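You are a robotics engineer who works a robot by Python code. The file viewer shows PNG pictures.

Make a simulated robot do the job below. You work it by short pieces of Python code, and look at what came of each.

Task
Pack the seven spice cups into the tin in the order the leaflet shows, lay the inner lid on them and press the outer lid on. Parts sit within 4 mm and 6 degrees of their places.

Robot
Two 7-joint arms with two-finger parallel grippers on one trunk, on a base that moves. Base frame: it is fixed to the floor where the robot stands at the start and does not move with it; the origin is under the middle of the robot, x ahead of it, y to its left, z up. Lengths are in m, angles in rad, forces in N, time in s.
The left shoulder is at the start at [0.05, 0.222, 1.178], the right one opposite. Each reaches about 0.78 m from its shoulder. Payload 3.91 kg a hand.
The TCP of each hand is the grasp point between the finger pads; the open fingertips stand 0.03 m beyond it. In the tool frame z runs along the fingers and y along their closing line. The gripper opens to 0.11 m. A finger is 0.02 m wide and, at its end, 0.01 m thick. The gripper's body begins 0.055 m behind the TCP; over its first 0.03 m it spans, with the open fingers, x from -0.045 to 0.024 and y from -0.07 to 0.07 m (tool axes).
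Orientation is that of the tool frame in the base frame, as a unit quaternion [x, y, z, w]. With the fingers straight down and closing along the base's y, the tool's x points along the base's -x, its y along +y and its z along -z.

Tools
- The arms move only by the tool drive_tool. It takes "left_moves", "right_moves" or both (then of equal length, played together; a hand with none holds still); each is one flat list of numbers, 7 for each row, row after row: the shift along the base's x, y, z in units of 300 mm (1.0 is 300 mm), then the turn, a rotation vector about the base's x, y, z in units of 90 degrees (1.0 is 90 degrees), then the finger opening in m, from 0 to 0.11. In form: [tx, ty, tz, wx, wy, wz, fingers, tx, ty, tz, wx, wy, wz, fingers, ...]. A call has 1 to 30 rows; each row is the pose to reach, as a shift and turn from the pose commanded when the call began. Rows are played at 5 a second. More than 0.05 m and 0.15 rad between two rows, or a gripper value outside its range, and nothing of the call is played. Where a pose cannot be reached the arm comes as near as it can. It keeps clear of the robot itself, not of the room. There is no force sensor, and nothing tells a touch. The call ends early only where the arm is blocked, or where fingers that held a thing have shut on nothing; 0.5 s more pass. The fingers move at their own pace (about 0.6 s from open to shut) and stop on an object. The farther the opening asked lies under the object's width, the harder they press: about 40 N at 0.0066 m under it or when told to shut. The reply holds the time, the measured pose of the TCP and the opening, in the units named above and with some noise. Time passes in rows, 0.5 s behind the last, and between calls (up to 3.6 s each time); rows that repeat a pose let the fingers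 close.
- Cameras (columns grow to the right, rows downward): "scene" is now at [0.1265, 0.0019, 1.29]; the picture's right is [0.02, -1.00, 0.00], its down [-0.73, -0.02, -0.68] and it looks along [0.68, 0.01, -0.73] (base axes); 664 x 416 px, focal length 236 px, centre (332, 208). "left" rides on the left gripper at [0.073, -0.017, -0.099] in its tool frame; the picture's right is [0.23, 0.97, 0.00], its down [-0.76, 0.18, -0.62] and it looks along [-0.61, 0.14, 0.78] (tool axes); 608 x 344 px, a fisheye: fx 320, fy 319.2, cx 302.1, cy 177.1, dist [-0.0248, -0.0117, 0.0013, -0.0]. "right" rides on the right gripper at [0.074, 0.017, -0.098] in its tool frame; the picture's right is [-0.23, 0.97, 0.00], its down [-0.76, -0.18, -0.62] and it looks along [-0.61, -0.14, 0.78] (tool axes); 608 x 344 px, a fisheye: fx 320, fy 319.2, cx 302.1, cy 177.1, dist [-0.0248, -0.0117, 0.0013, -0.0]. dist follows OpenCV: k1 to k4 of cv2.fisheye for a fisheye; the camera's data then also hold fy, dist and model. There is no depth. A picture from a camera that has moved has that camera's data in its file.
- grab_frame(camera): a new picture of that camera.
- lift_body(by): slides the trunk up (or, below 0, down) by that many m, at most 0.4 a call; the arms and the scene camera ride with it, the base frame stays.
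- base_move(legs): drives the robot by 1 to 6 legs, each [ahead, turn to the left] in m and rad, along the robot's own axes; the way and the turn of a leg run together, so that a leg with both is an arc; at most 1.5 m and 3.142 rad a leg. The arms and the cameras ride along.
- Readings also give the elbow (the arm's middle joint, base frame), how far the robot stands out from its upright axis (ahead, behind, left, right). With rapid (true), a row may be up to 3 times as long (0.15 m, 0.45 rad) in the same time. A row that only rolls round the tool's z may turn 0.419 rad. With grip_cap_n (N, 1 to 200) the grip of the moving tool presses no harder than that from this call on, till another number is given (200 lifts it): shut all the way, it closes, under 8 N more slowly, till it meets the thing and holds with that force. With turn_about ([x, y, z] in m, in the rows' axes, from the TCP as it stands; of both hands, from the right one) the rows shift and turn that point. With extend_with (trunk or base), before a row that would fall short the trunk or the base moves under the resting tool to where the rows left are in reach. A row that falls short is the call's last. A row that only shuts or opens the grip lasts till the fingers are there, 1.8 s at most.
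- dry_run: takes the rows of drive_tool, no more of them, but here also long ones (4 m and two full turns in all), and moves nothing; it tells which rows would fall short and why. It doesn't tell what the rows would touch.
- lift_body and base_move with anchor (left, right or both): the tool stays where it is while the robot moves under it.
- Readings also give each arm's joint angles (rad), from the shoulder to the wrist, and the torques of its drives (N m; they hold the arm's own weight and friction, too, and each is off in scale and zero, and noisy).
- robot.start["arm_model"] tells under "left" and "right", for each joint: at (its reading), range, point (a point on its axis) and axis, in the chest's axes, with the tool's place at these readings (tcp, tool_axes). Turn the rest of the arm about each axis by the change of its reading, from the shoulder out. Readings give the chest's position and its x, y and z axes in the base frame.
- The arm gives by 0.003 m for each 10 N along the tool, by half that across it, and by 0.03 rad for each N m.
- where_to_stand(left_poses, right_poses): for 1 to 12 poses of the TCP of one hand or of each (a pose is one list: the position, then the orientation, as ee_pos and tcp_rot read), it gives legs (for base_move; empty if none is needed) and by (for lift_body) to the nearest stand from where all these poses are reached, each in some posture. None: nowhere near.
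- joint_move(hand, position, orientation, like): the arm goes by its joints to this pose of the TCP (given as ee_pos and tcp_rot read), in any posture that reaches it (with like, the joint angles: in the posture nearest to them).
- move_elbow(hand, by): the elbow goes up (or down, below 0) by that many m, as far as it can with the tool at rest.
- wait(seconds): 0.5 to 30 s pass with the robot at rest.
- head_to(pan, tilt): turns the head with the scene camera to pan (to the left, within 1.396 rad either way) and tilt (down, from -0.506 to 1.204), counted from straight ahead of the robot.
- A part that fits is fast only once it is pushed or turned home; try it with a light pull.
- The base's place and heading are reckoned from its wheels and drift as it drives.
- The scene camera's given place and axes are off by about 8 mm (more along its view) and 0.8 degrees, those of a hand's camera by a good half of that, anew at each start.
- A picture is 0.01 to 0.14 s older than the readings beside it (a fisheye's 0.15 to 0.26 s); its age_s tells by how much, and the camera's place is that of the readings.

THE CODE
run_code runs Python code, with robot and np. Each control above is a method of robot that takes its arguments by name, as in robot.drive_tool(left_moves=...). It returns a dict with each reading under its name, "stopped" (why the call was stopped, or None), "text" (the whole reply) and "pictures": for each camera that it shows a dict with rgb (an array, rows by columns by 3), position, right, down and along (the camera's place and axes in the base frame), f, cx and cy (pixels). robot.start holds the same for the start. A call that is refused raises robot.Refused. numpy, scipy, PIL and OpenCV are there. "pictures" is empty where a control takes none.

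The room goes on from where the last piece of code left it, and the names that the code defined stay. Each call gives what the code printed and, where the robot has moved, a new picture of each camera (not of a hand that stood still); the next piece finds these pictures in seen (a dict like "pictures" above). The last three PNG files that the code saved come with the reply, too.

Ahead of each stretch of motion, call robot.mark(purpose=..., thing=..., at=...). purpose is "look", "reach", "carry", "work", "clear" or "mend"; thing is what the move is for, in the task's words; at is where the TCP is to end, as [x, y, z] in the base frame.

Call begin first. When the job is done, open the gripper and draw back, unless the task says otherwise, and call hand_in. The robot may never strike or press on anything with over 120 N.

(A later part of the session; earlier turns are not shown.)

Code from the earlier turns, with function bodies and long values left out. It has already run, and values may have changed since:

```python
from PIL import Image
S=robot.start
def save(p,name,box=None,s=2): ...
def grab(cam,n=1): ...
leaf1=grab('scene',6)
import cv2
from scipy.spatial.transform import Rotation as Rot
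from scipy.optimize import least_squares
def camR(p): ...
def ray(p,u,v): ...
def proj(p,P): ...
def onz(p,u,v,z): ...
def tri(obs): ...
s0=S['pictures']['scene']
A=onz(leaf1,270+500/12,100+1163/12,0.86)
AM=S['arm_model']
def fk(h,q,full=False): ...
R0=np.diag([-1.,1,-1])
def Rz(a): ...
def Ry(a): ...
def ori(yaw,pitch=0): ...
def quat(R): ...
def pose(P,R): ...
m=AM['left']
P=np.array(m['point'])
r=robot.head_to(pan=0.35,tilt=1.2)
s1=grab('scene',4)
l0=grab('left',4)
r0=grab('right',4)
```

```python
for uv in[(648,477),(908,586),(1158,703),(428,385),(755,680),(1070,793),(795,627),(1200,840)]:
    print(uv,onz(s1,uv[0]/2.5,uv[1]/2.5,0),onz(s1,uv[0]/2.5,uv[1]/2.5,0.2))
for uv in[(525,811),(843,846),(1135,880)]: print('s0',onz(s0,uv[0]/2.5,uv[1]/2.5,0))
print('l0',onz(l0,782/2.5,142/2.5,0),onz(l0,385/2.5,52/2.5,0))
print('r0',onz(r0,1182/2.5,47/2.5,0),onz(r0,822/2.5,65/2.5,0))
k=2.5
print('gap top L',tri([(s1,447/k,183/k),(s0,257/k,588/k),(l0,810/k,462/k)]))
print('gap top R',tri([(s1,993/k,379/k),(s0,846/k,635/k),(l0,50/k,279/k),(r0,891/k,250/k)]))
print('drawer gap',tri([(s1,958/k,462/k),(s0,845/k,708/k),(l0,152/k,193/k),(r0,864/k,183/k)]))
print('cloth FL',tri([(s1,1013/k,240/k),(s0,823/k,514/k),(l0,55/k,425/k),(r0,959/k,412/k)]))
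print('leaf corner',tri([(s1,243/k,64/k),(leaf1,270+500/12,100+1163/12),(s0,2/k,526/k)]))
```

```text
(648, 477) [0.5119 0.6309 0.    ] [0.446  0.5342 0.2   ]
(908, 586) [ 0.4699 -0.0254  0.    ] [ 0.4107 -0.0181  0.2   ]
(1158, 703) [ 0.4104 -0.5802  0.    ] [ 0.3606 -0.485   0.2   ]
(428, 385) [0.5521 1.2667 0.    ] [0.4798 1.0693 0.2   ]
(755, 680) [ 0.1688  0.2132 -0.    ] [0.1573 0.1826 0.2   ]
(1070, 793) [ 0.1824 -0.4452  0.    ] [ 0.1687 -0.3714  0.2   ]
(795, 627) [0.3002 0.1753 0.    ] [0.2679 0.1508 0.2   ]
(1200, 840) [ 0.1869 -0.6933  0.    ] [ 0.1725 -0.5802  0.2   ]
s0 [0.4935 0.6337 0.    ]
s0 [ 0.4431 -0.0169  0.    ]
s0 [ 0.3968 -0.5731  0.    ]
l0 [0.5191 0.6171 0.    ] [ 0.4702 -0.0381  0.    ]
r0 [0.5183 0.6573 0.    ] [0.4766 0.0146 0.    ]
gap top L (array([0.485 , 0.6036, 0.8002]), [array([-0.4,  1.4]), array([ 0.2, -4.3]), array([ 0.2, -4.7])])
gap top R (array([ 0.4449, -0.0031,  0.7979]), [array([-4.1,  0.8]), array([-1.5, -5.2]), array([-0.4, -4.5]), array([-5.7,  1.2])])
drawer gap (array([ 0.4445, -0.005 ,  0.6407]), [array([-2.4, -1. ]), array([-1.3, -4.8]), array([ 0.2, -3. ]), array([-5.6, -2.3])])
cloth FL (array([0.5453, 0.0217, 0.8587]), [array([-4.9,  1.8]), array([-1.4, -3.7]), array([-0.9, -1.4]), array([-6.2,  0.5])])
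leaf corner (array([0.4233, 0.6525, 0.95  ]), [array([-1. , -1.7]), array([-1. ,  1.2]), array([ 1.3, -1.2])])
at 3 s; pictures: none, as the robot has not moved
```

```python
ST=dict(r)
def upd(r):
    global ST
    if 'left_ee_pos' in r: ST=dict(r)
    return r
def cur(h='left'): return np.array(ST[h+'_ee_pos']),Rot.from_quat(ST[h+'_tcp_rot']).as_matrix()
def brief(h='left'):
    P,R=cur(h); e=Rot.from_matrix(R@R0.T).as_euler('ZYX',degrees=True)
    print('t',ST['time'],'stop',ST['stopped'],h,P,'ypr',np.round(e,2),'w',ST[h+'_grip_width'],'q',ST[h+'_joint angles'],'tau',ST[h+'_joint torques'],'elb',ST[h+'_elbow'],'base',ST['robot x, y, heading'],'chest',ST['chest position'])
from scipy.ndimage import gaussian_filter1d
def plan(wps,h='left',v=0.045,w=0.13,g0=None,blend=0.0,ease=True,nmin=2):
    """wps: list of (P,R,grip). returns flat rows relative to the present pose"""
    P0,Rc=cur(h); g0=GR[h] if g0 is None else g0
    Ps=[P0];Rs=[Rot.from_matrix(Rc)];G=[g0]
    for P,R,g in wps:
        Ps.append(np.array(P,float));Rs.append(Rs[-1] if R is None else Rot.from_matrix(R));G.append(G[-1] if g is None else g)
    L=[max(np.linalg.norm(Ps[i+1]-Ps[i])/v,(Rs[i+1]*Rs[i].inv()).magnitude()/w,1e-3) for i in range(len(wps))]
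    c=np.r_[0,np.cumsum(L)];T=c[-1]
    n=max(nmin,int(np.ceil(T+(1.5 if ease else 0))))
    sp=np.ones(n)
    if ease and n>=4: sp[0]=sp[-1]=0.45; sp[1]=sp[-2]=0.8
    s=np.cumsum(sp)/sp.sum()*T
    def at(x):
        x=min(max(x,0),T);i=min(np.searchsorted(c,x,side='right')-1,len(L)-1);f=(x-c[i])/L[i]
        return Ps[i]+f*(Ps[i+1]-Ps[i]),Rot.from_rotvec(f*(Rs[i+1]*Rs[i].inv()).as_rotvec())*Rs[i],G[i]+f*(G[i+1]-G[i])
    out=[]
    for x in s:
        P,R,g=at(x)
        b=min(blend,x,T-x)
        if b>1e-6: P=np.mean([at(x+d)[0] for d in np.linspace(-b,b,11)],0)
        out.append((P,R,g))
    return out
def rows(seq,P0,Rc):
    fl=[];Ri=Rot.from_matrix(Rc).inv()
    for P,R,g in seq: fl+=list((P-P0)/0.3)+list((R*Ri).as_rotvec()/(np.pi/2))+[min(max(g,0),0.11)]
    return [float(x) for x in fl]
GR={'left':0.11,'right':0.11}
def dry(wps,h='left',**k):
    seq=plan(wps,h,**k)
    if len(seq)>30: seq=seq[::-2][::-1]
    r=robot.dry_run(**{h+'_moves':rows(seq,*cur(h))});print(len(seq),r['text']);return r
def go(wps,h='left',extra={},quiet=False,**k):
    seq=plan(wps,h,**k);P0,Rc=cur(h)
    while seq:
        part,seq=seq[:30],seq[30:]
        r=upd(robot.drive_tool(**{h+'_moves':rows(part,P0,Rc)},**extra))
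        P0,Rc=part[-1][0],part[-1][1].as_matrix();GR[h]=part[-1][2]
        if r['stopped']: print('STOPPED',r['text']);break
    if not quiet: brief(h)
    return r
robot.mark(purpose="reach",thing="stand at the counter by the spice cups and the tin",at=[0.366,0.511,1.108])
r=upd(robot.base_move(legs=[[0.12,0.0]]));print(r['text'])
Rl=ori(28,42);W=np.array([0.295,0.752,1.30]);Pl=W+0.19*Rl[:,2];print(Pl)
dry([(Pl,Rl,None)])
s2=grab('scene',3);l1=grab('left',4);r1=grab('right',4)
```

```text
time: 4.6
left_ee_pos: [0.3671, 0.5113, 1.1071]
left_tcp_rot: [0.0, 1.0, -0.001, 0.0]
left_grip_width: 0.11
left_joint angles: [0.689, 2.175, -0.702, 1.92, 2.026, -1.492, -0.063]
left_joint torques: [3.29, 8.72, 5.82, -3.16, 0.07, 0.02, -0.01]
left_elbow: [0.0782, 0.475, 1.3103]
right_ee_pos: [0.3951, -0.0487, 1.1986]
right_tcp_rot: [0.001, 1.0, 0.001, 0.0]
right_grip_width: 0.11
right_joint angles: [2.091, 0.435, -1.326, 1.988, 2.203, -1.766, 1.677]
right_joint torques: [9.81, 0.43, 4.88, -3.61, -0.01, 0.12, -0.04]
right_elbow: [0.4089, -0.3307, 1.3207]
trunk travel left (down, up): [-0.42, 0.062]
robot x, y, heading: [0.1196, -0.0027, 0.007]
stands out: [0.353, 0.293, 0.581, 0.391]
chest position: [0.1198, 0.0003, 1.178]
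chest axes: [[1.0, 0.0009, -0.0003], [-0.0009, 1.0, 0.0], [0.0003, 0.0, 1.0]]
head pan, tilt: [0.351, 1.199]
[0.4073 0.8117 1.1588]
9 every row is in reach
at 5 s; pictures: scene, right, left
```

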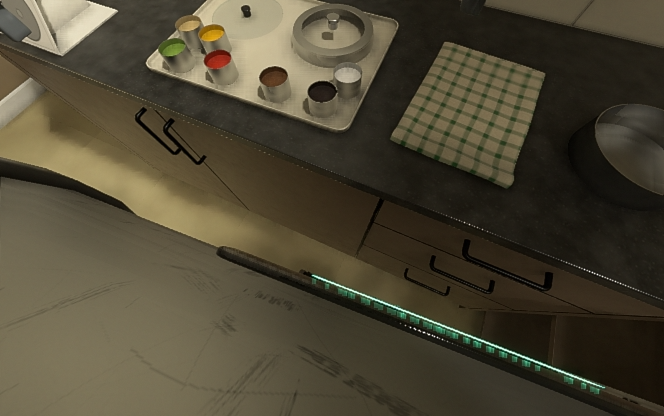

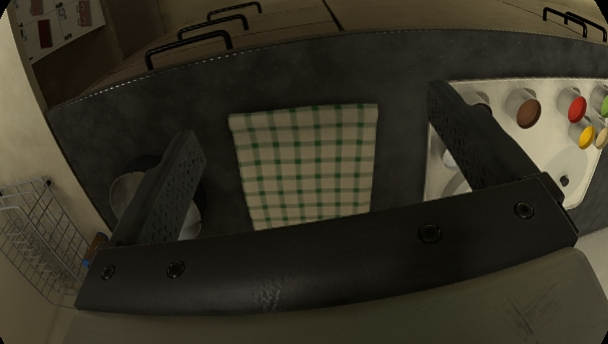

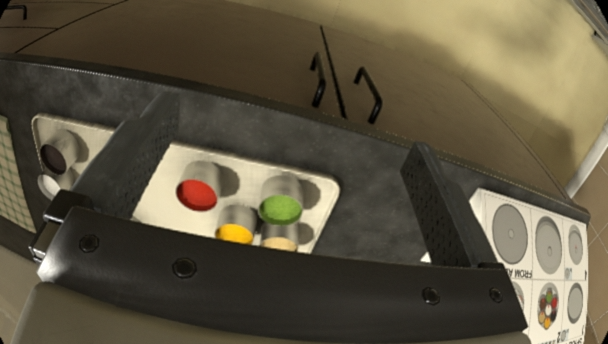

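```python
robot.mark(purpose="look",thing="leaflet",at=[float(x) for x in Pl])
go([(Pl,Rl,None)])
l2=grab('left',10)
im=l2['rgb'][::-1,::-1]
save(im,'a.png',s=2.7)
```

```text
t 7.0 stop None left [0.4059 0.8138 1.1582] ypr [ 28.35 -42.09   0.13] w 0.11 q [0.763, 1.792, -0.588, 0.778, 1.869, -1.15, -0.471] tau [3.2, 11.67, 5.12, -0.66, 0.26, 0.53, -0.06] elb [0.1448, 0.5144, 1.2299] base [0.1201, -0.0027, 0.007] chest [0.1211, 0.0014, 1.1787]
at 7 s; pictures: scene, left, a.png
```

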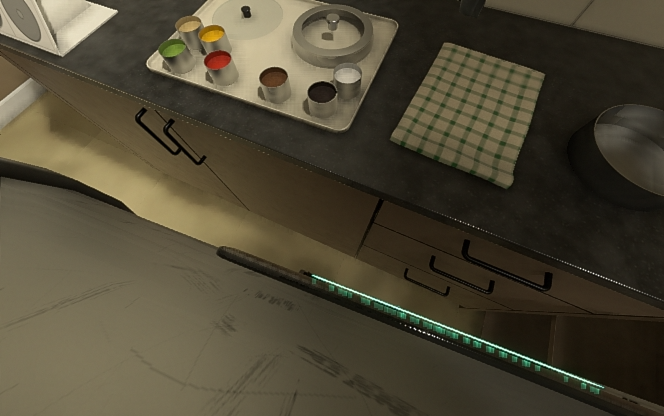

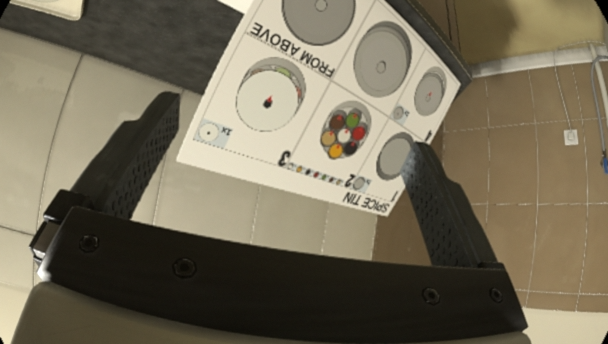

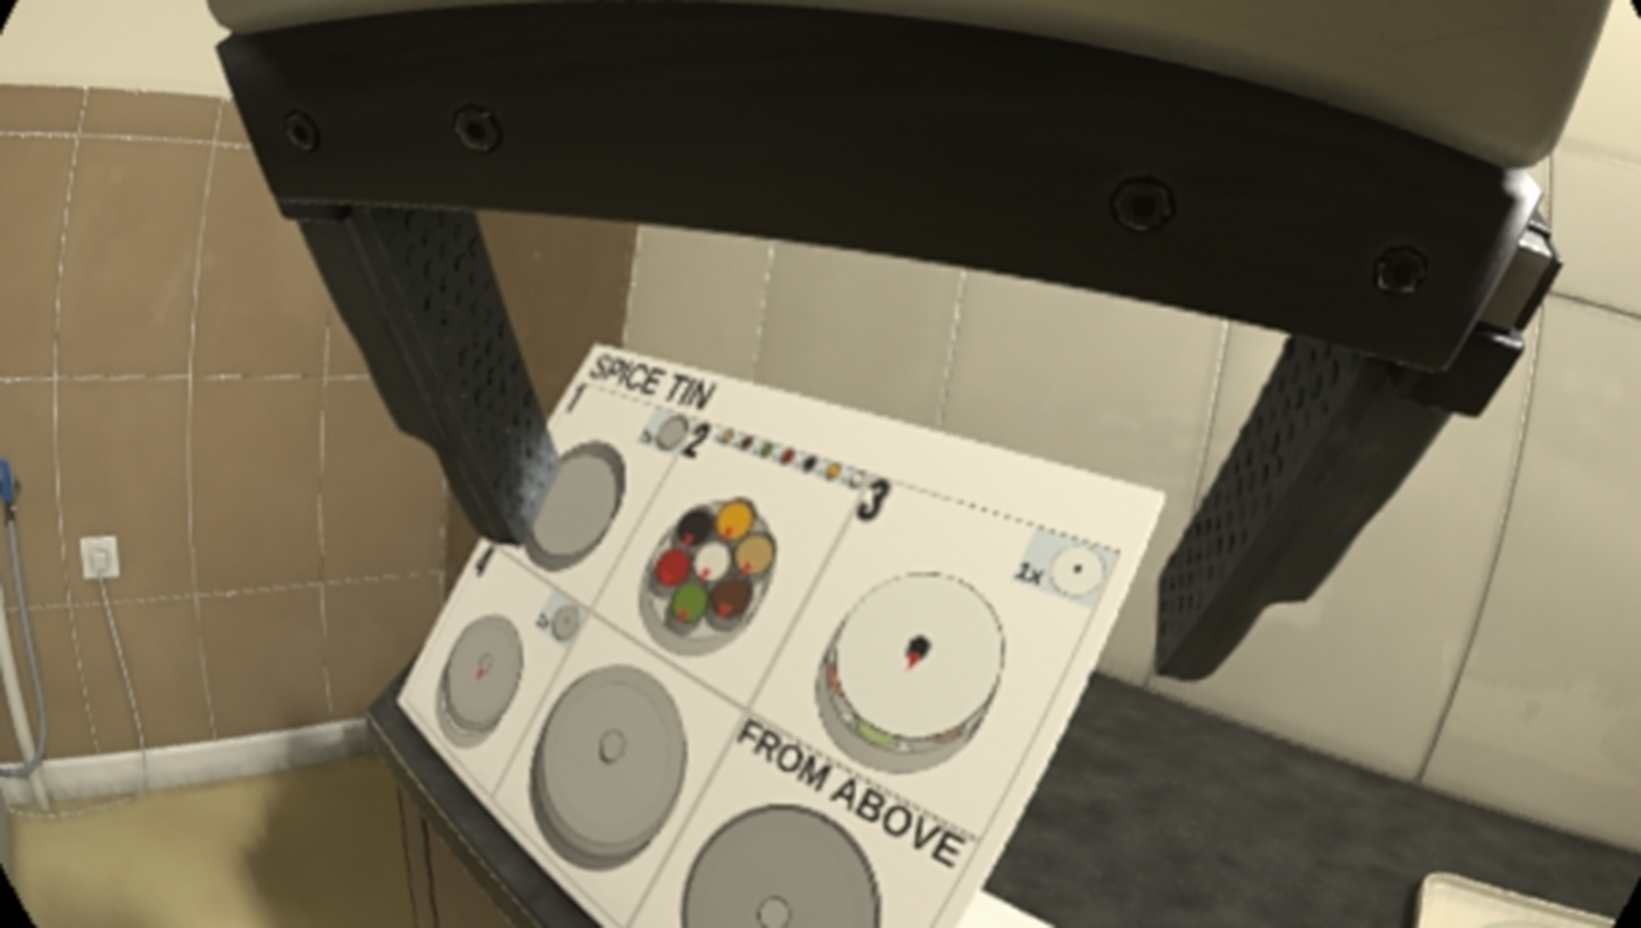

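```python
def unr(u,v,s=2.7): return (608-u/s,344-v/s)
dTL,dTR,dBL=[ray(l2,*unr(*x)) for x in[(597,344),(1166,493),(398,703)]]
dRe=ray(l2,*unr(962,925));dBe=ray(l2,*unr(608,925))
dBR=np.cross(np.cross(dTR,dRe),np.cross(dBL,dBe));dBR/=np.linalg.norm(dBR);dBR*=np.sign(dBR@dTL)
# parallelogram
a=np.linalg.solve(np.c_[dTR,dBL,-dTL],dBR)
sc=(0.852-l2['position'][2])/dBR[2]
BR=l2['position']+sc*dBR;TR=l2['position']+sc*a[0]*dTR;BL=l2['position']+sc*a[1]*dBL;TL=l2['position']+sc*a[2]*dTL
print(TL,TR,BL,BR,np.linalg.norm(TR-TL),np.linalg.norm(BL-TL))
def sample(p,P):
    uv=proj(p,P.reshape(-1,3)).reshape(P.shape[:-1]+(2,)).astype(np.float32)-0.5
    return cv2.remap(np.asarray(p['rgb']).astype(np.float32),uv[...,0],uv[...,1],cv2.INTER_CUBIC)
def rect(p,u0,u1,v0,v1,res):
    W=np.linalg.norm(TR-TL);H=np.linalg.norm(BL-TL)
    u=np.linspace(u0,u1,int((u1-u0)*W/res));v=np.linspace(v0,v1,int((v1-v0)*H/res))
    P=TL+u[None,:,None]*(TR-TL)+v[:,None,None]*(BL-TL)
    return np.clip(sample(p,P),0,255)
def sharp(p,a=1.2,s=1.2):
    q=dict(p);x=np.asarray(p['rgb']).astype(np.float32);q['rgb']=np.clip(x+a*(x-cv2.GaussianBlur(x,(0,0),s)),0,255);return q
save(rect(sharp(l2),0,1,0,1,0.00028),'a.png',s=1)
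save(rect(sharp(l2),0.3,0.72,0.06,0.56,0.00013),'b.png',s=1)
```

```text
[0.7075 1.2693 1.1244] [0.6865 0.8324 1.1236] [0.5488 1.2768 0.8528] [0.5278 0.84   0.852 ] 0.4373637190461852 0.3146344339544662
at 7 s; pictures: a.png, b.png
```

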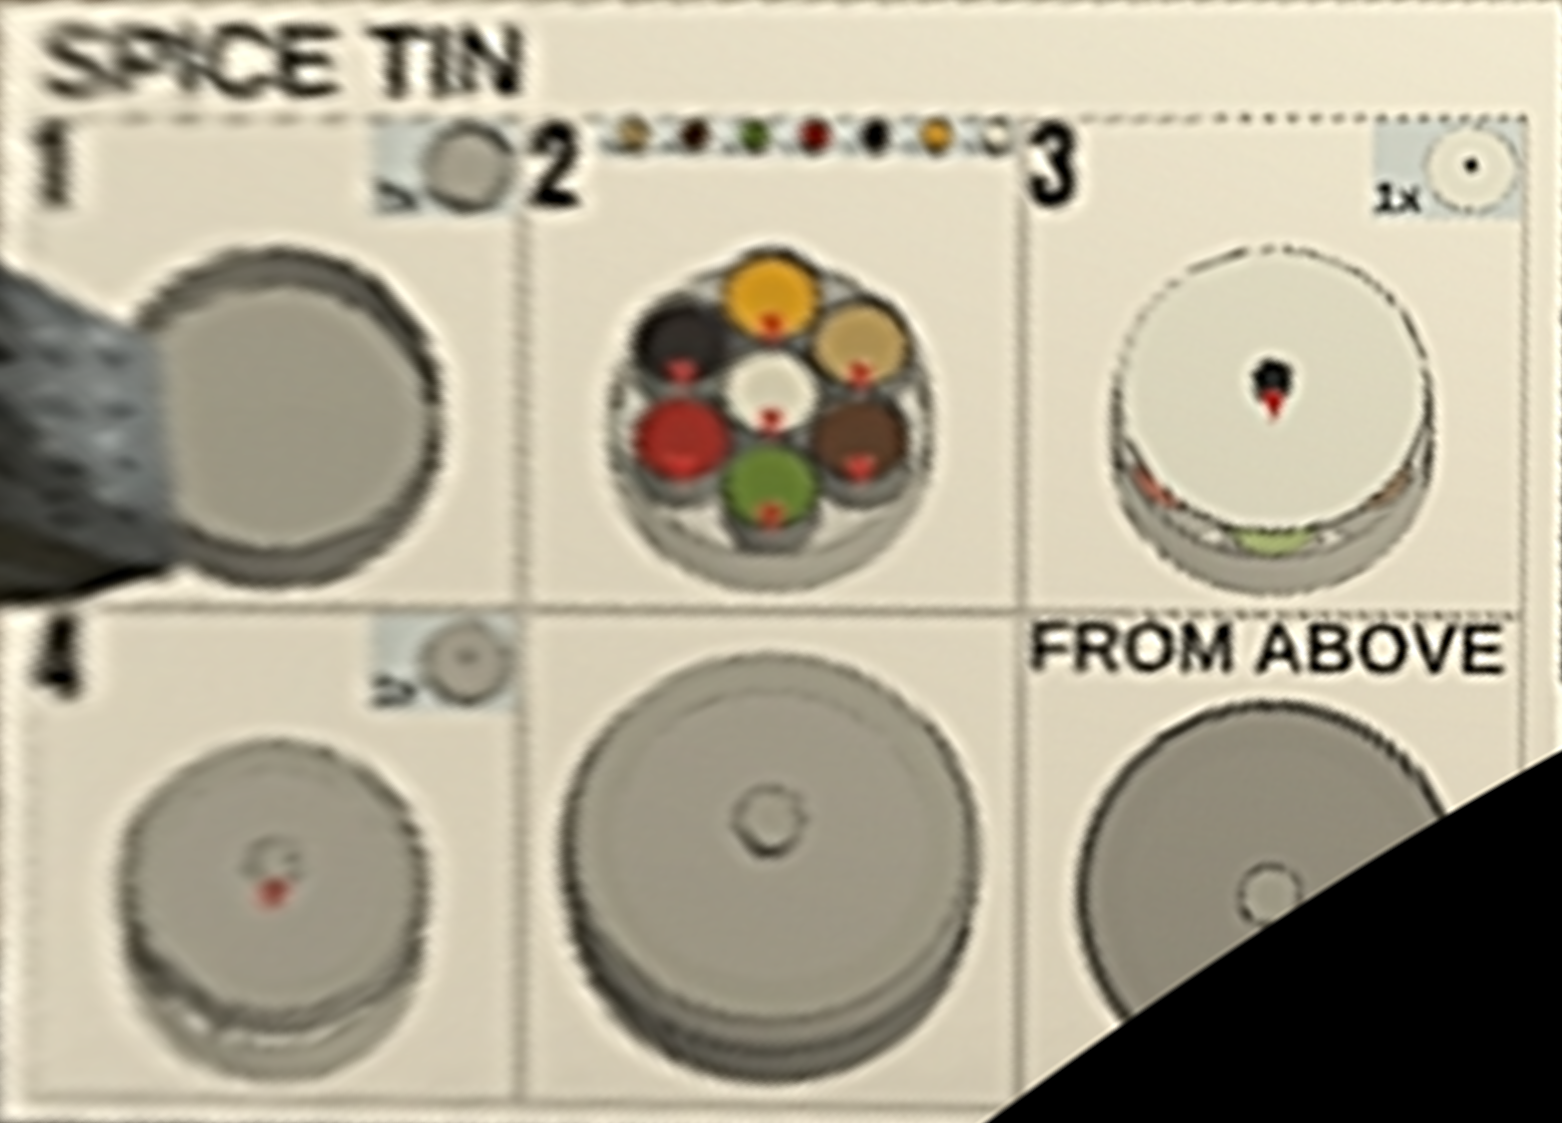

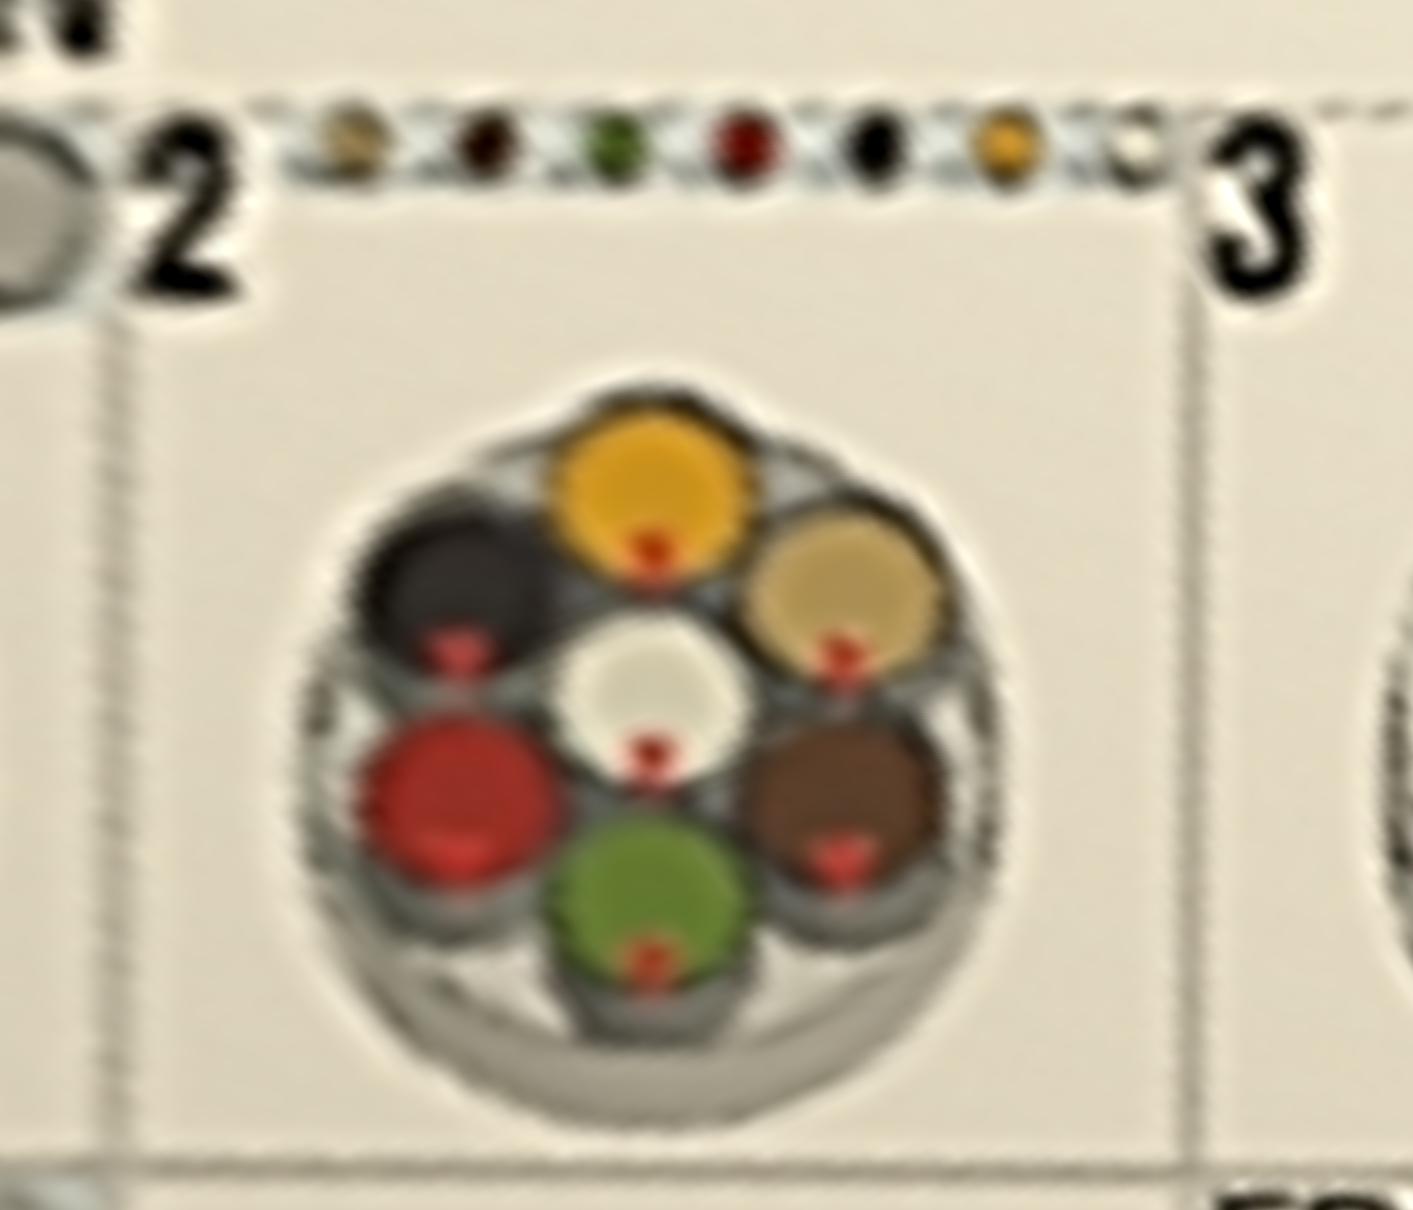

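```python
# camera-in-tool (as given), so the camera data yield a steady tool pose
def orth(M): u,_,vt=np.linalg.svd(M);return u@vt
TC={}
for h in('left','right'):
    p=S['pictures'][h];Rt=orth(np.array(AM[h]['tool_axes']).T);Pt=np.array(AM[h]['tcp'])+[0,0,1.178]
    TC[h]=(Rt.T@(p['position']-Pt),Rt.T@orth(camR(p)));print(h,TC[h][0])
def toolpose(p,h='left'):
    R=orth(camR(p))@TC[h][1].T;return p['position']-R@TC[h][0],R
def cur(h='left'): return toolpose(robot.grab_frame(camera=h)['pictures'][h],h)
print(toolpose(l1)[0],toolpose(l2)[0])
print('red',tri([(l1,196,194),(s2,217.5,60.5),(r1,577,109)]))
print('green',tri([(l1,280,209),(s2,172,49)]))
for z in(0.89,0.9): print(onz(s2,188,23.5,z),onz(l1,280,209,z),onz(s2,172,49,z))
def basepose():
    c=np.array(ST['chest position']);ax=np.array(ST['chest axes'][0]);return c[:2],np.degrees(np.arctan2(ax[1],ax[0]))
def pre(P,R,turn):
    """pose now that becomes (P,R) after the base turns by `turn` degrees"""
    b=np.r_[basepose()[0],0];Q=Rz(-turn);return b+Q@(np.array(P)-b),Q@R
Ph,Rh=pre([0.605,0.495,1.02],ori(45),-28);print(Ph)
dry([(Ph,Rh,0.08)])
```

```text
left [ 0.0736 -0.0173 -0.0985]
right [ 0.0737  0.0171 -0.0976]
[0.3663 0.5125 1.1077] [0.4046 0.8132 1.1583]
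red (array([0.584 , 0.421 , 0.9043]), [array([ 0.1, -1.5]), array([-0.8, -1.1]), array([-0.7,  0.4])])
green (array([0.5835, 0.5342, 0.9032]), [array([ 0.4, -2. ]), array([ 0. , -1.4])])
[0.6834 0.5657 0.89  ] [0.6001 0.5361 0.89  ] [0.593  0.5504 0.89  ]
[0.6709 0.551  0.9   ] [0.5904 0.5348 0.9   ] [0.5829 0.5362 0.9   ]
[0.3166 0.6644 1.02  ]
10 every row is in reach
at 7 s; pictures: scene
```

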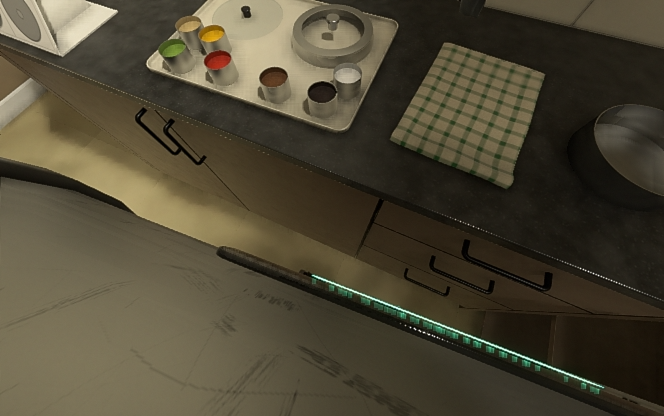

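```python
robot.mark(purpose="reach",thing="tan spice cup",at=[0.667,0.547,0.92])
Ph,Rh=pre([0.615,0.495,1.02],ori(45),-30)
go([(Ph,Rh,0.078)])
l3=grab('left',6)
r=upd(robot.base_move(legs=[[0,float(np.radians(-30))]]));brief()
l4=grab('left',8);s4=grab('scene',4);r4=grab('right',4)
print(toolpose(l4)[0],basepose())
save(l4,'a.png',s=2.7)
```

```text
t 9.3 stop None left [0.3044 0.6746 1.0215] ypr [74.85 -0.21 -0.17] w 0.0791 q [0.695, 2.086, -1.152, 1.415, 2.035, -1.274, 0.658] tau [2.73, 11.29, 5.58, -3.55, 0.13, 0.07, -0.08] elb [0.0939, 0.4894, 1.287] base [0.1201, -0.0027, 0.007] chest [0.1211, 0.0014, 1.1787]
t 11.3 stop None left [0.6146 0.4932 1.0202] ypr [44.86  0.27 -0.3 ] w 0.0791 q [0.695, 2.08, -1.15, 1.405, 2.039, -1.285, 0.649] tau [2.81, 11.55, 5.37, -3.33, 0.18, 0.1, -0.05] elb [0.3402, 0.4416, 1.2838] base [0.1217, -0.0024, -0.519] chest [0.1208, 0.0017, 1.1787]
[0.6146 0.4932 1.0202] (array([0.1208, 0.0017]), np.float64(-29.833711891679943))
at 11 s; pictures: scene, right, left, a.png
```

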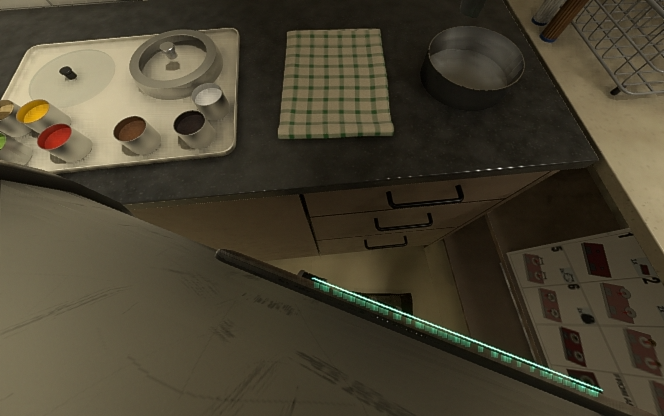

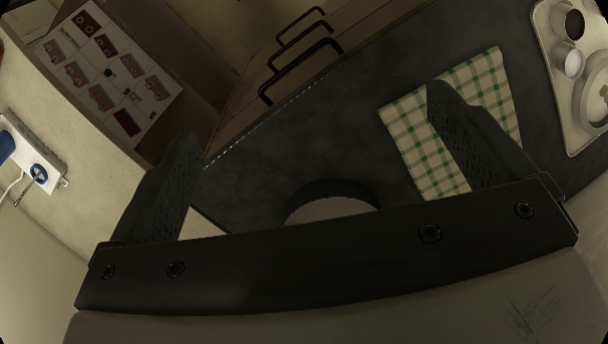

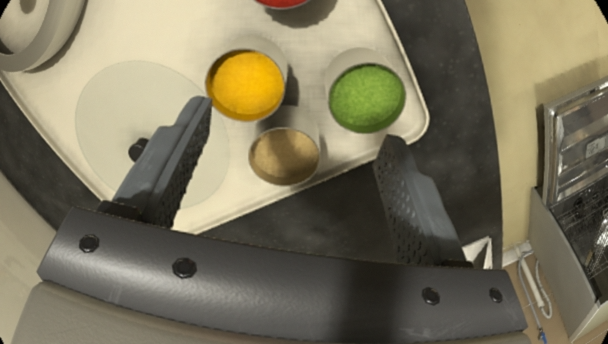

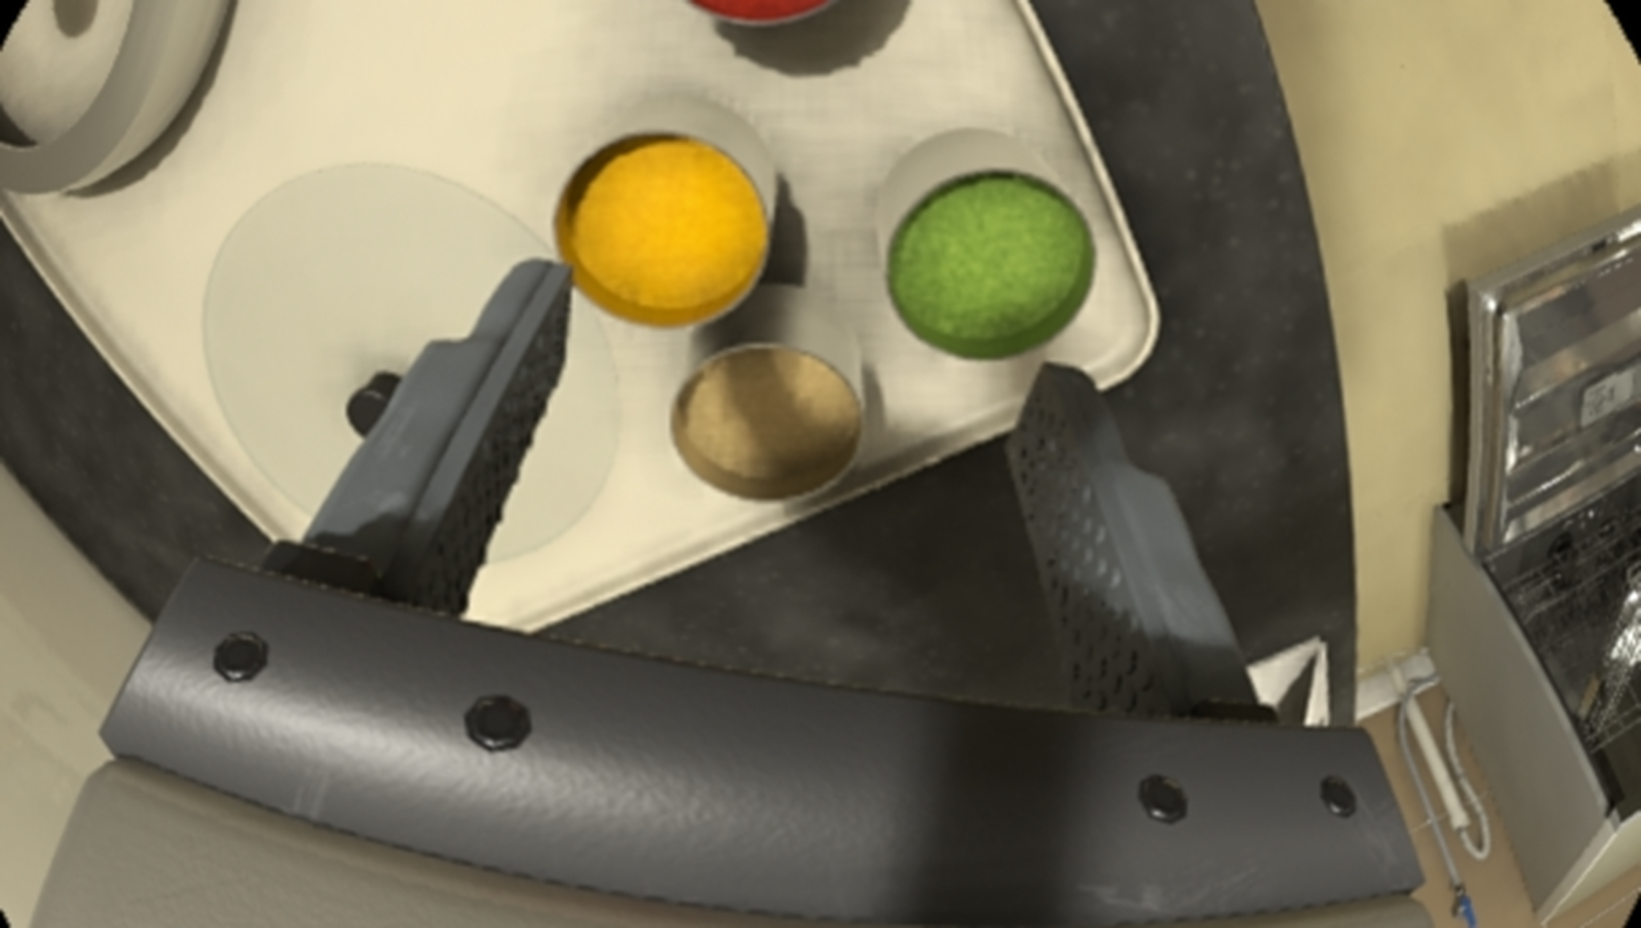

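```python
from scipy.ndimage import map_coordinates
from PIL import ImageDraw
def circ(c,r,n=120,a0=0,a1=360):
    a=np.radians(np.linspace(a0,a1,n,endpoint=False));return np.array(c)+r*np.c_[np.cos(a),np.sin(a),0*a]
def edges(p,c,r,n=120,span=4,mode='any',feat=None,minG=2.0):
    img=np.asarray(p['rgb']).astype(float) if feat is None else feat
    if img.ndim==2: img=img[...,None]
    uv=proj(p,circ(c,r,n));t=np.roll(uv,-1,0)-np.roll(uv,1,0);nr=np.c_[t[:,1],-t[:,0]];nr/=np.linalg.norm(nr,axis=1)[:,None]
    nr*=np.sign(np.sum(nr*(proj(p,circ(c,r*1.02,n))-uv),1))[:,None]
    s=np.arange(-span-1,span+1.01,0.1);out=[]
    for i in range(n):
        q=uv[i]+s[:,None]*nr[i]
        if q[:,0].min()<1 or q[:,1].min()<1 or q[:,0].max()>img.shape[1]-1 or q[:,1].max()>img.shape[0]-1: continue
        pr=np.stack([map_coordinates(img[...,k],[q[:,1]-.5,q[:,0]-.5],order=1) for k in range(img.shape[2])],1)
        g=gaussian_filter1d(pr,6,axis=0,order=1,mode='nearest')*10
        if mode=='any': m=np.linalg.norm(g,axis=1)
        elif mode=='up': m=g.mean(1)
        elif mode=='down': m=-g.mean(1)
        elif mode=='ridge': m=-np.gradient(g.mean(1))*10
        elif mode=='valley': m=np.gradient(g.mean(1))*10
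        j=10+np.argmax(m[10:-10])
        if m[j]>minG and 10<j<len(s)-11: out.append((*q[j],m[j],i*360/n))
    return np.array(out).reshape(-1,4)
def rays(p,uv): return np.array([ray(p,u,v) for u,v in uv[:,:2]])
def fitc(p,E,c,r,free='r'):
    D=rays(p,E);o=p['position']
    def un(x): return (np.array([x[0],x[1],c[2]]),x[2]) if free=='r' else ((np.array(x),r) if free=='z' else (np.array([x[0],x[1],c[2]]),r))
    def f(x):
        cc,rr=un(x);t=(cc[2]-o[2])/D[:,2];Q=o+D*t[:,None]
        return (np.linalg.norm(Q[:,:2]-cc[:2],axis=1)-rr)/t*p['f']
    x0=[c[0],c[1]]+({'r':[r],'z':[c[2]],'':[]}[free])
    s=least_squares(f,x0,loss='cauchy',f_scale=0.4,x_scale=1e-3);res=f(s.x)
    return (*un(s.x),res)
def show(p,name,curves=(),pts=(),box=None,s=4,gain=1.0,gamma=1.0):
    a=np.clip(255*(np.asarray(p['rgb'])*gain/255.)**gamma,0,255).astype(np.uint8);im=Image.fromarray(a)
    box=box or (0,0,im.width,im.height);im=im.crop(box);im=im.resize((int(im.width*s),int(im.height*s)),Image.BICUBIC);d=ImageDraw.Draw(im)
    cols=['cyan','magenta','lime','blue','orange','white']
    for k,C in enumerate(curves):
        for u,v in (proj(p,C)-box[:2])*s: d.ellipse([u-1,v-1,u+1,v+1],fill=cols[k%6])
    for E in pts:
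        for u,v in (np.array(E)[:,:2]-box[:2])*s: d.ellipse([u-1,v-1,u+1,v+1],fill='red')
    im.save(name)
def chroma(p):
    a=np.asarray(p['rgb']).astype(float);return a.max(2)-a.min(2)
res4={}
for n,uv in dict(yellow=(661,229),green=(991,264),tan=(767,422)).items():
    c=onz(l4,uv[0]/2.7,uv[1]/2.7,0.905);rr=0.029
    for sp in(7,3,2):
        E=edges(l4,c,rr,span=sp,mode='any');c,rr,res=fitc(l4,E,c,rr)
    print(n,c,rr,np.median(abs(res)));res4[n]=(c,rr,E)
show(l4,'a.png',[circ(c,r) for c,r,E in res4.values()],[E for c,r,E in res4.values()],box=(190,25,430,200),s=6.5)
def finger(p,w,h='left'):
    P,R=toolpose(p,h);out=[]
    for sg in(-1,1):
        for x in(-.01,.01):
            for y in(0,0.01): out+=[[x,sg*(w/2+y),z] for z in np.linspace(-0.03,0.03,13)]
    return P+np.array(out)@R.T
show(l4,'b.png',[finger(l4,0.0791)],box=(90,70,480,280),s=4)
show(l2,'c.png',[finger(l2,0.11)],box=(60,70,520,280),s=3.5,gamma=0.6)
```

```text
yellow [0.6559 0.4803 0.905 ] 0.029176253293561164 0.37933508145728495
green [0.5848 0.5362 0.905 ] 0.029261047894134567 0.21168831714742267
tan [0.6671 0.5475 0.905 ] 0.02908042247941031 0.3416465013575418
at 11 s; pictures: a.png, b.png, c.png
```

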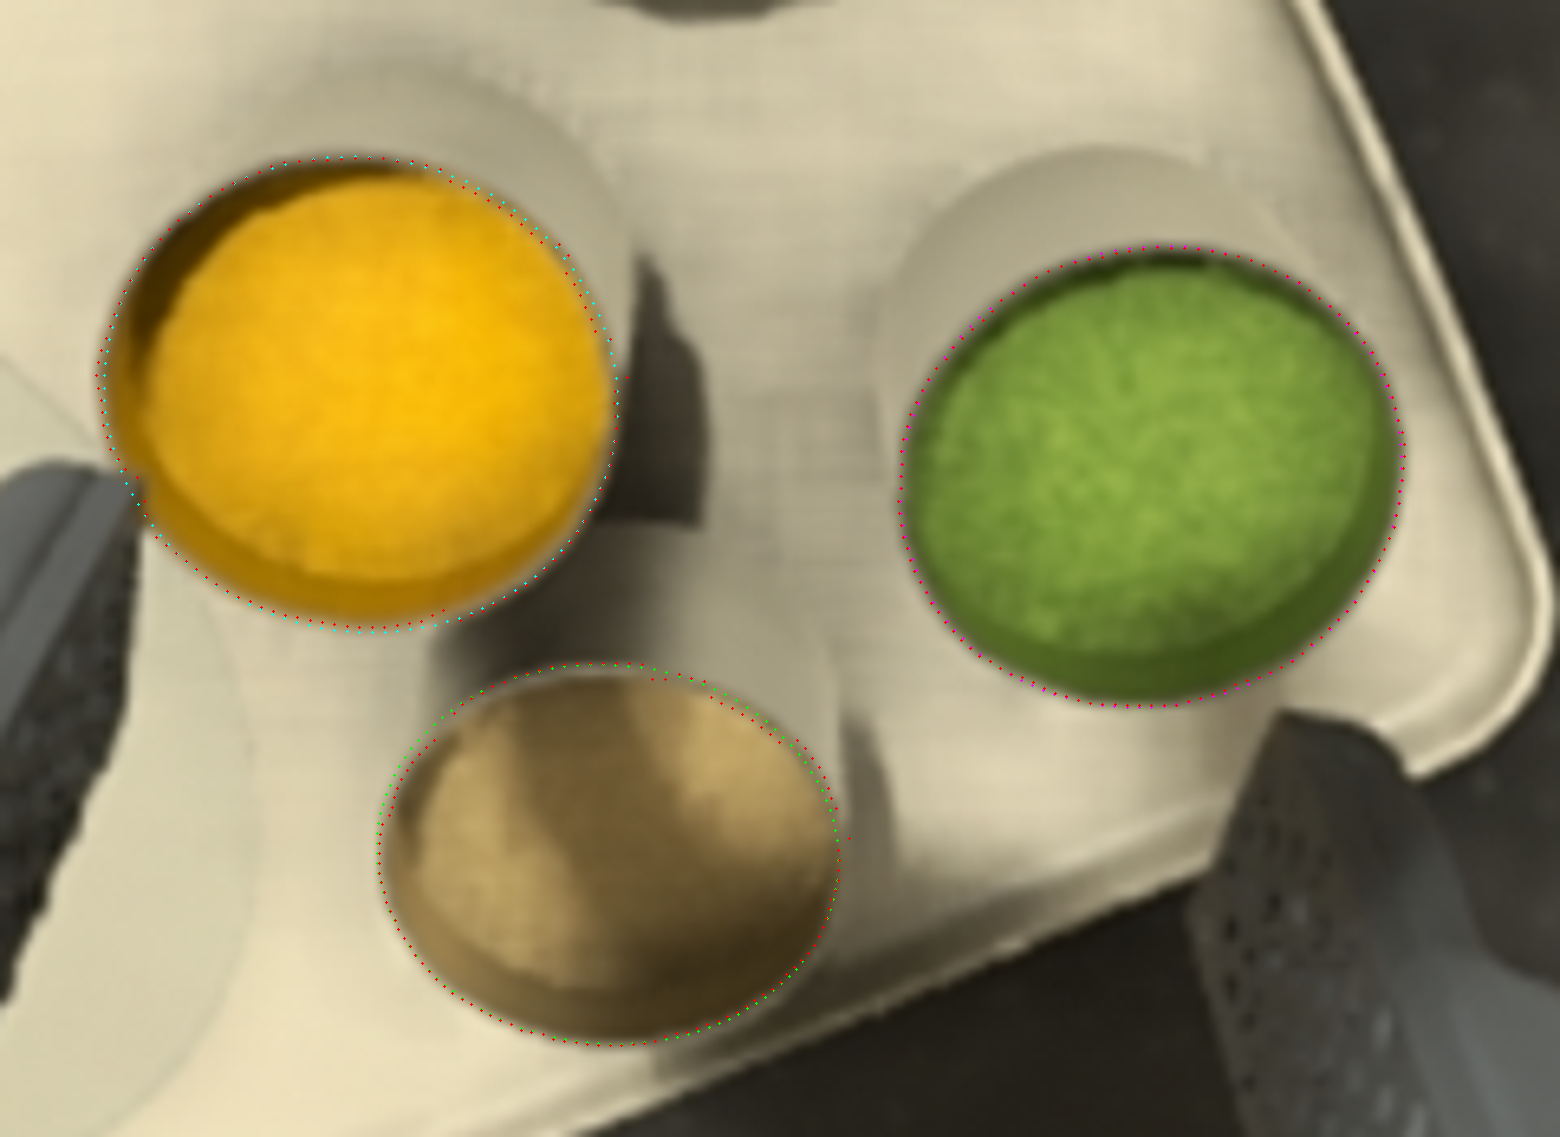

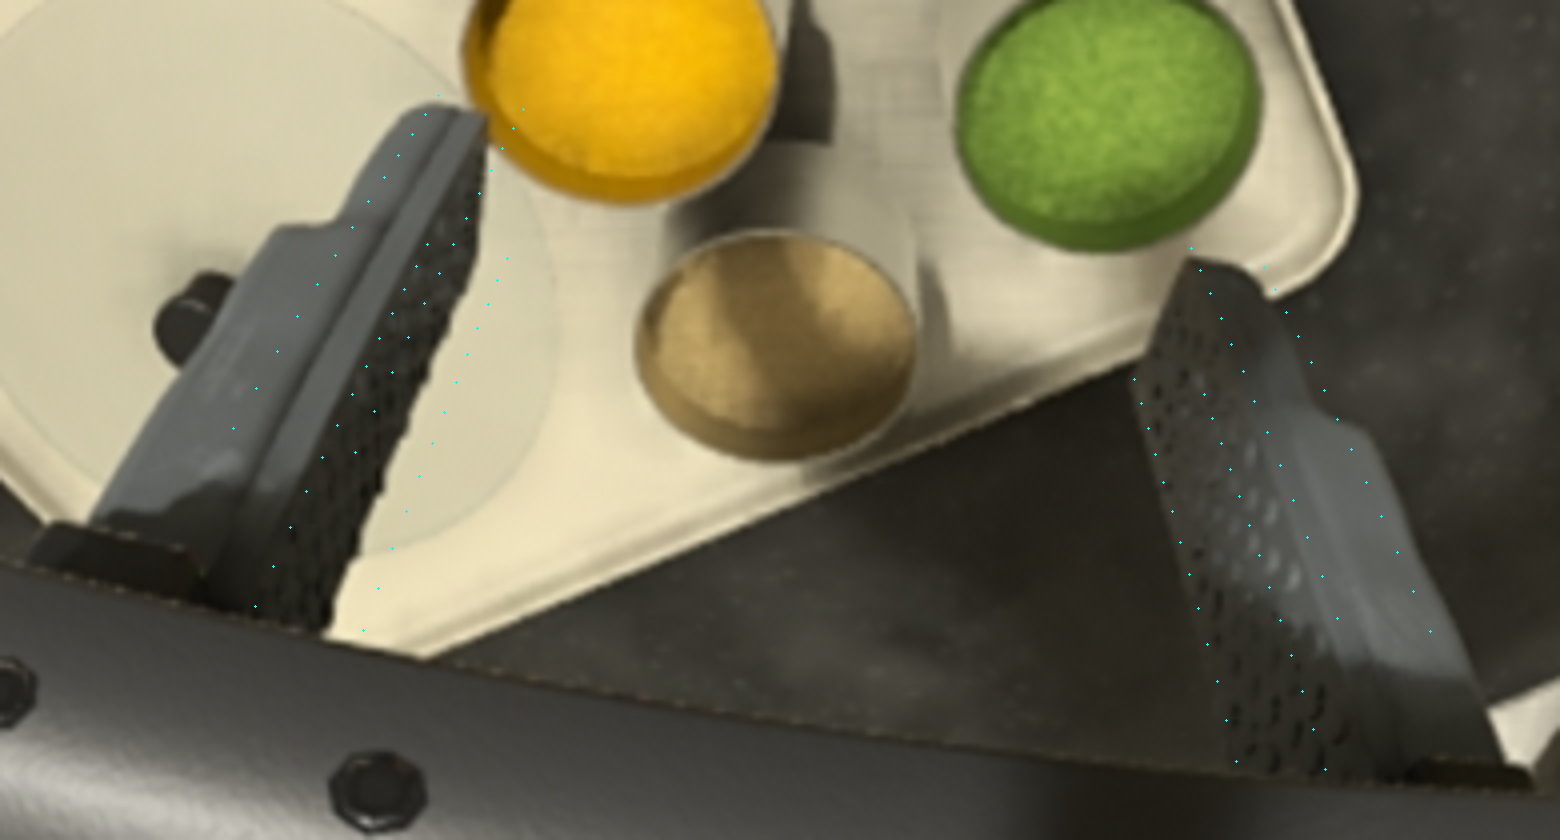

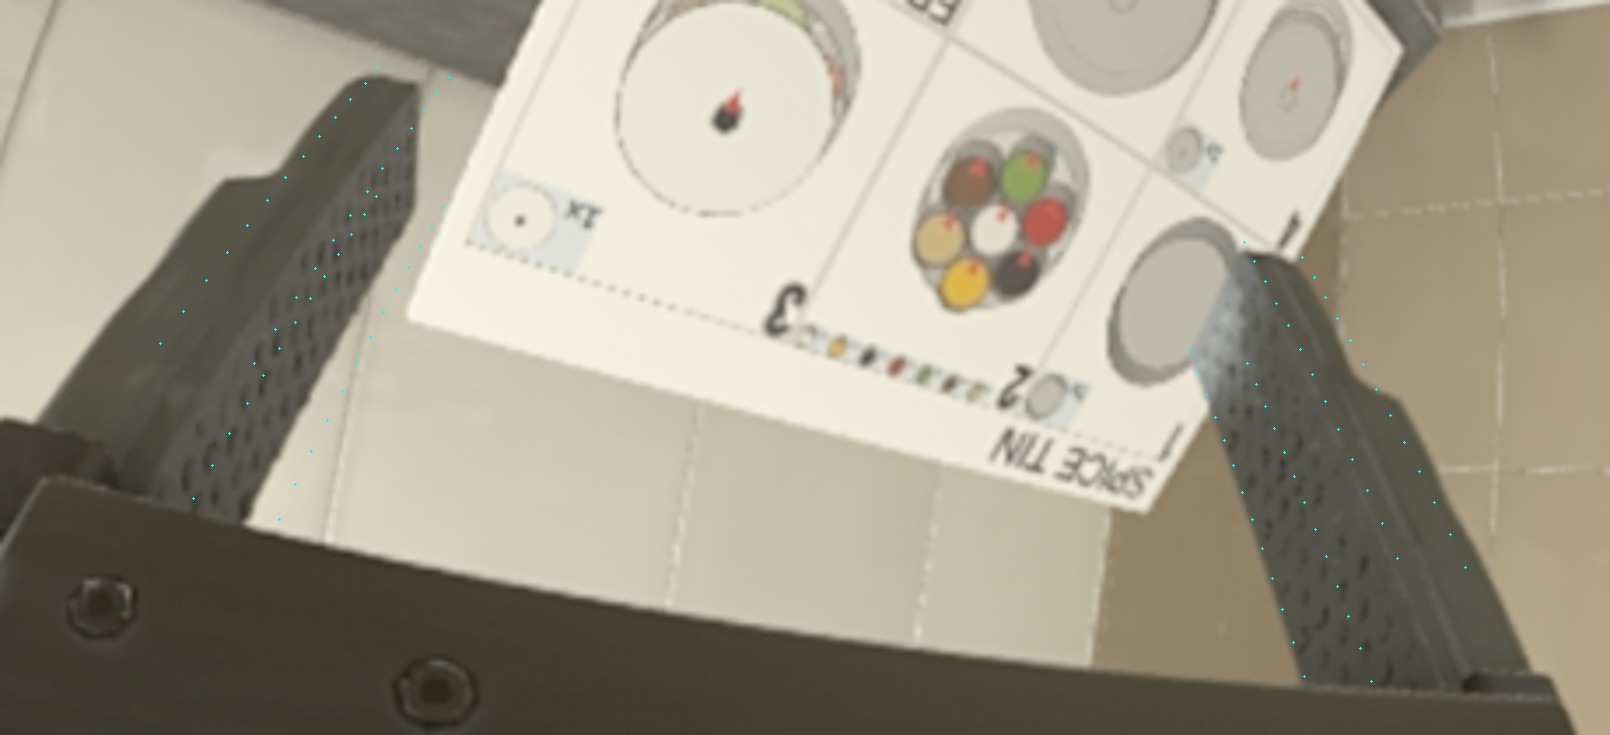

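```python
CAL=np.zeros(6)   # shift (tool axes), turn (tool axes)
def cal(p,x=None,h='left'):
    x=CAL if x is None else x
    P,R=toolpose(p,h);Rc=R@Rot.from_rotvec(x[3:6]).as_matrix()@TC[h][1]
    q=dict(p);q['position']=P+R@(TC[h][0]+x[:3]);q['right'],q['down'],q['along']=Rc.T;q['tool']=(P,R);return q
FO=[(0.0791,-1,.01,(211.7,98.5)),(0.0791,-1,-.01,(209.3,135.5)),(0.0791,1,.01,(387,133.7)),(0.0791,1,-.01,(373,166.3)),
    (0.11,-1,.01,(179.7,94)),(0.11,-1,-.01,(178.9,129.4)),(0.11,1,.01,(414.6,140.9)),(0.11,1,-.01,(400.3,172))]
def fres(x,dw=0,hw=1):
    q=cal(l4,x);P,R=q['tool']
    return np.concatenate([proj(q,P+R@[fx*hw,sg*(w+dw)/2,0.03])[0]-uv for w,sg,fx,uv in FO])
s=least_squares(lambda x:np.r_[fres(x,x[6])/0.5,x[:3]/0.004,x[3:6]/0.006,x[6]/0.001],np.zeros(7),x_scale=1e-3)
print(s.x,np.round(fres(s.x,s.x[6]),1),np.sqrt(np.diag(np.linalg.inv(s.jac.T@s.jac))))
CAL=s.x[:6].copy()
q=cal(l4)
for n,(c,rr,E) in res4.items(): print(n,fitc(q,E,c,rr)[:2])
q1=cal(l1)
for n,uv in dict(red=(196,194),green=(280,209)).items():
    c=onz(q1,*uv,0.905);rr=0.029
    for sp in(4,2):
        E=edges(q1,c,rr,span=sp);c,rr,res=fitc(q1,E,c,rr)
    print(n,c,rr)
print(tri([(q1,*proj(q1,c)[0]),(q,*proj(l4,res4['green'][0])[0])]))
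show(s4,'a.png',box=(400,0,600,130),s=8,gamma=0.6)
show(r1,'b.png',box=(60,130,240,290),s=6,gamma=0.5)
```

```text
[ 0.0007  0.0027  0.0017  0.0017 -0.0035  0.004   0.0028] [ 0.5 -0.3 -0.3  0.1  0.  -0.1 -0.3  0.2  0.2 -0.7 -0.1  1.   0.5 -0.3 -0.6  0.1] [0.0008 0.0009 0.0009 0.0047 0.0055 0.0029 0.0006]
yellow (array([0.6539, 0.4813, 0.905 ]), np.float64(0.028999926609261165))
green (array([0.5835, 0.5371, 0.905 ]), np.float64(0.029056218585806582))
tan (array([0.6654, 0.5481, 0.905 ]), np.float64(0.02893246884874807))
red [0.5896 0.4224 0.905 ] 0.028359782570232
green [0.589  0.5364 0.905 ] 0.02844539478307188
(array([0.5835, 0.5352, 0.9101]), [array([-0.4, -0.3]), array([0.1, 0.9])])
at 11 s; pictures: a.png, b.png
```

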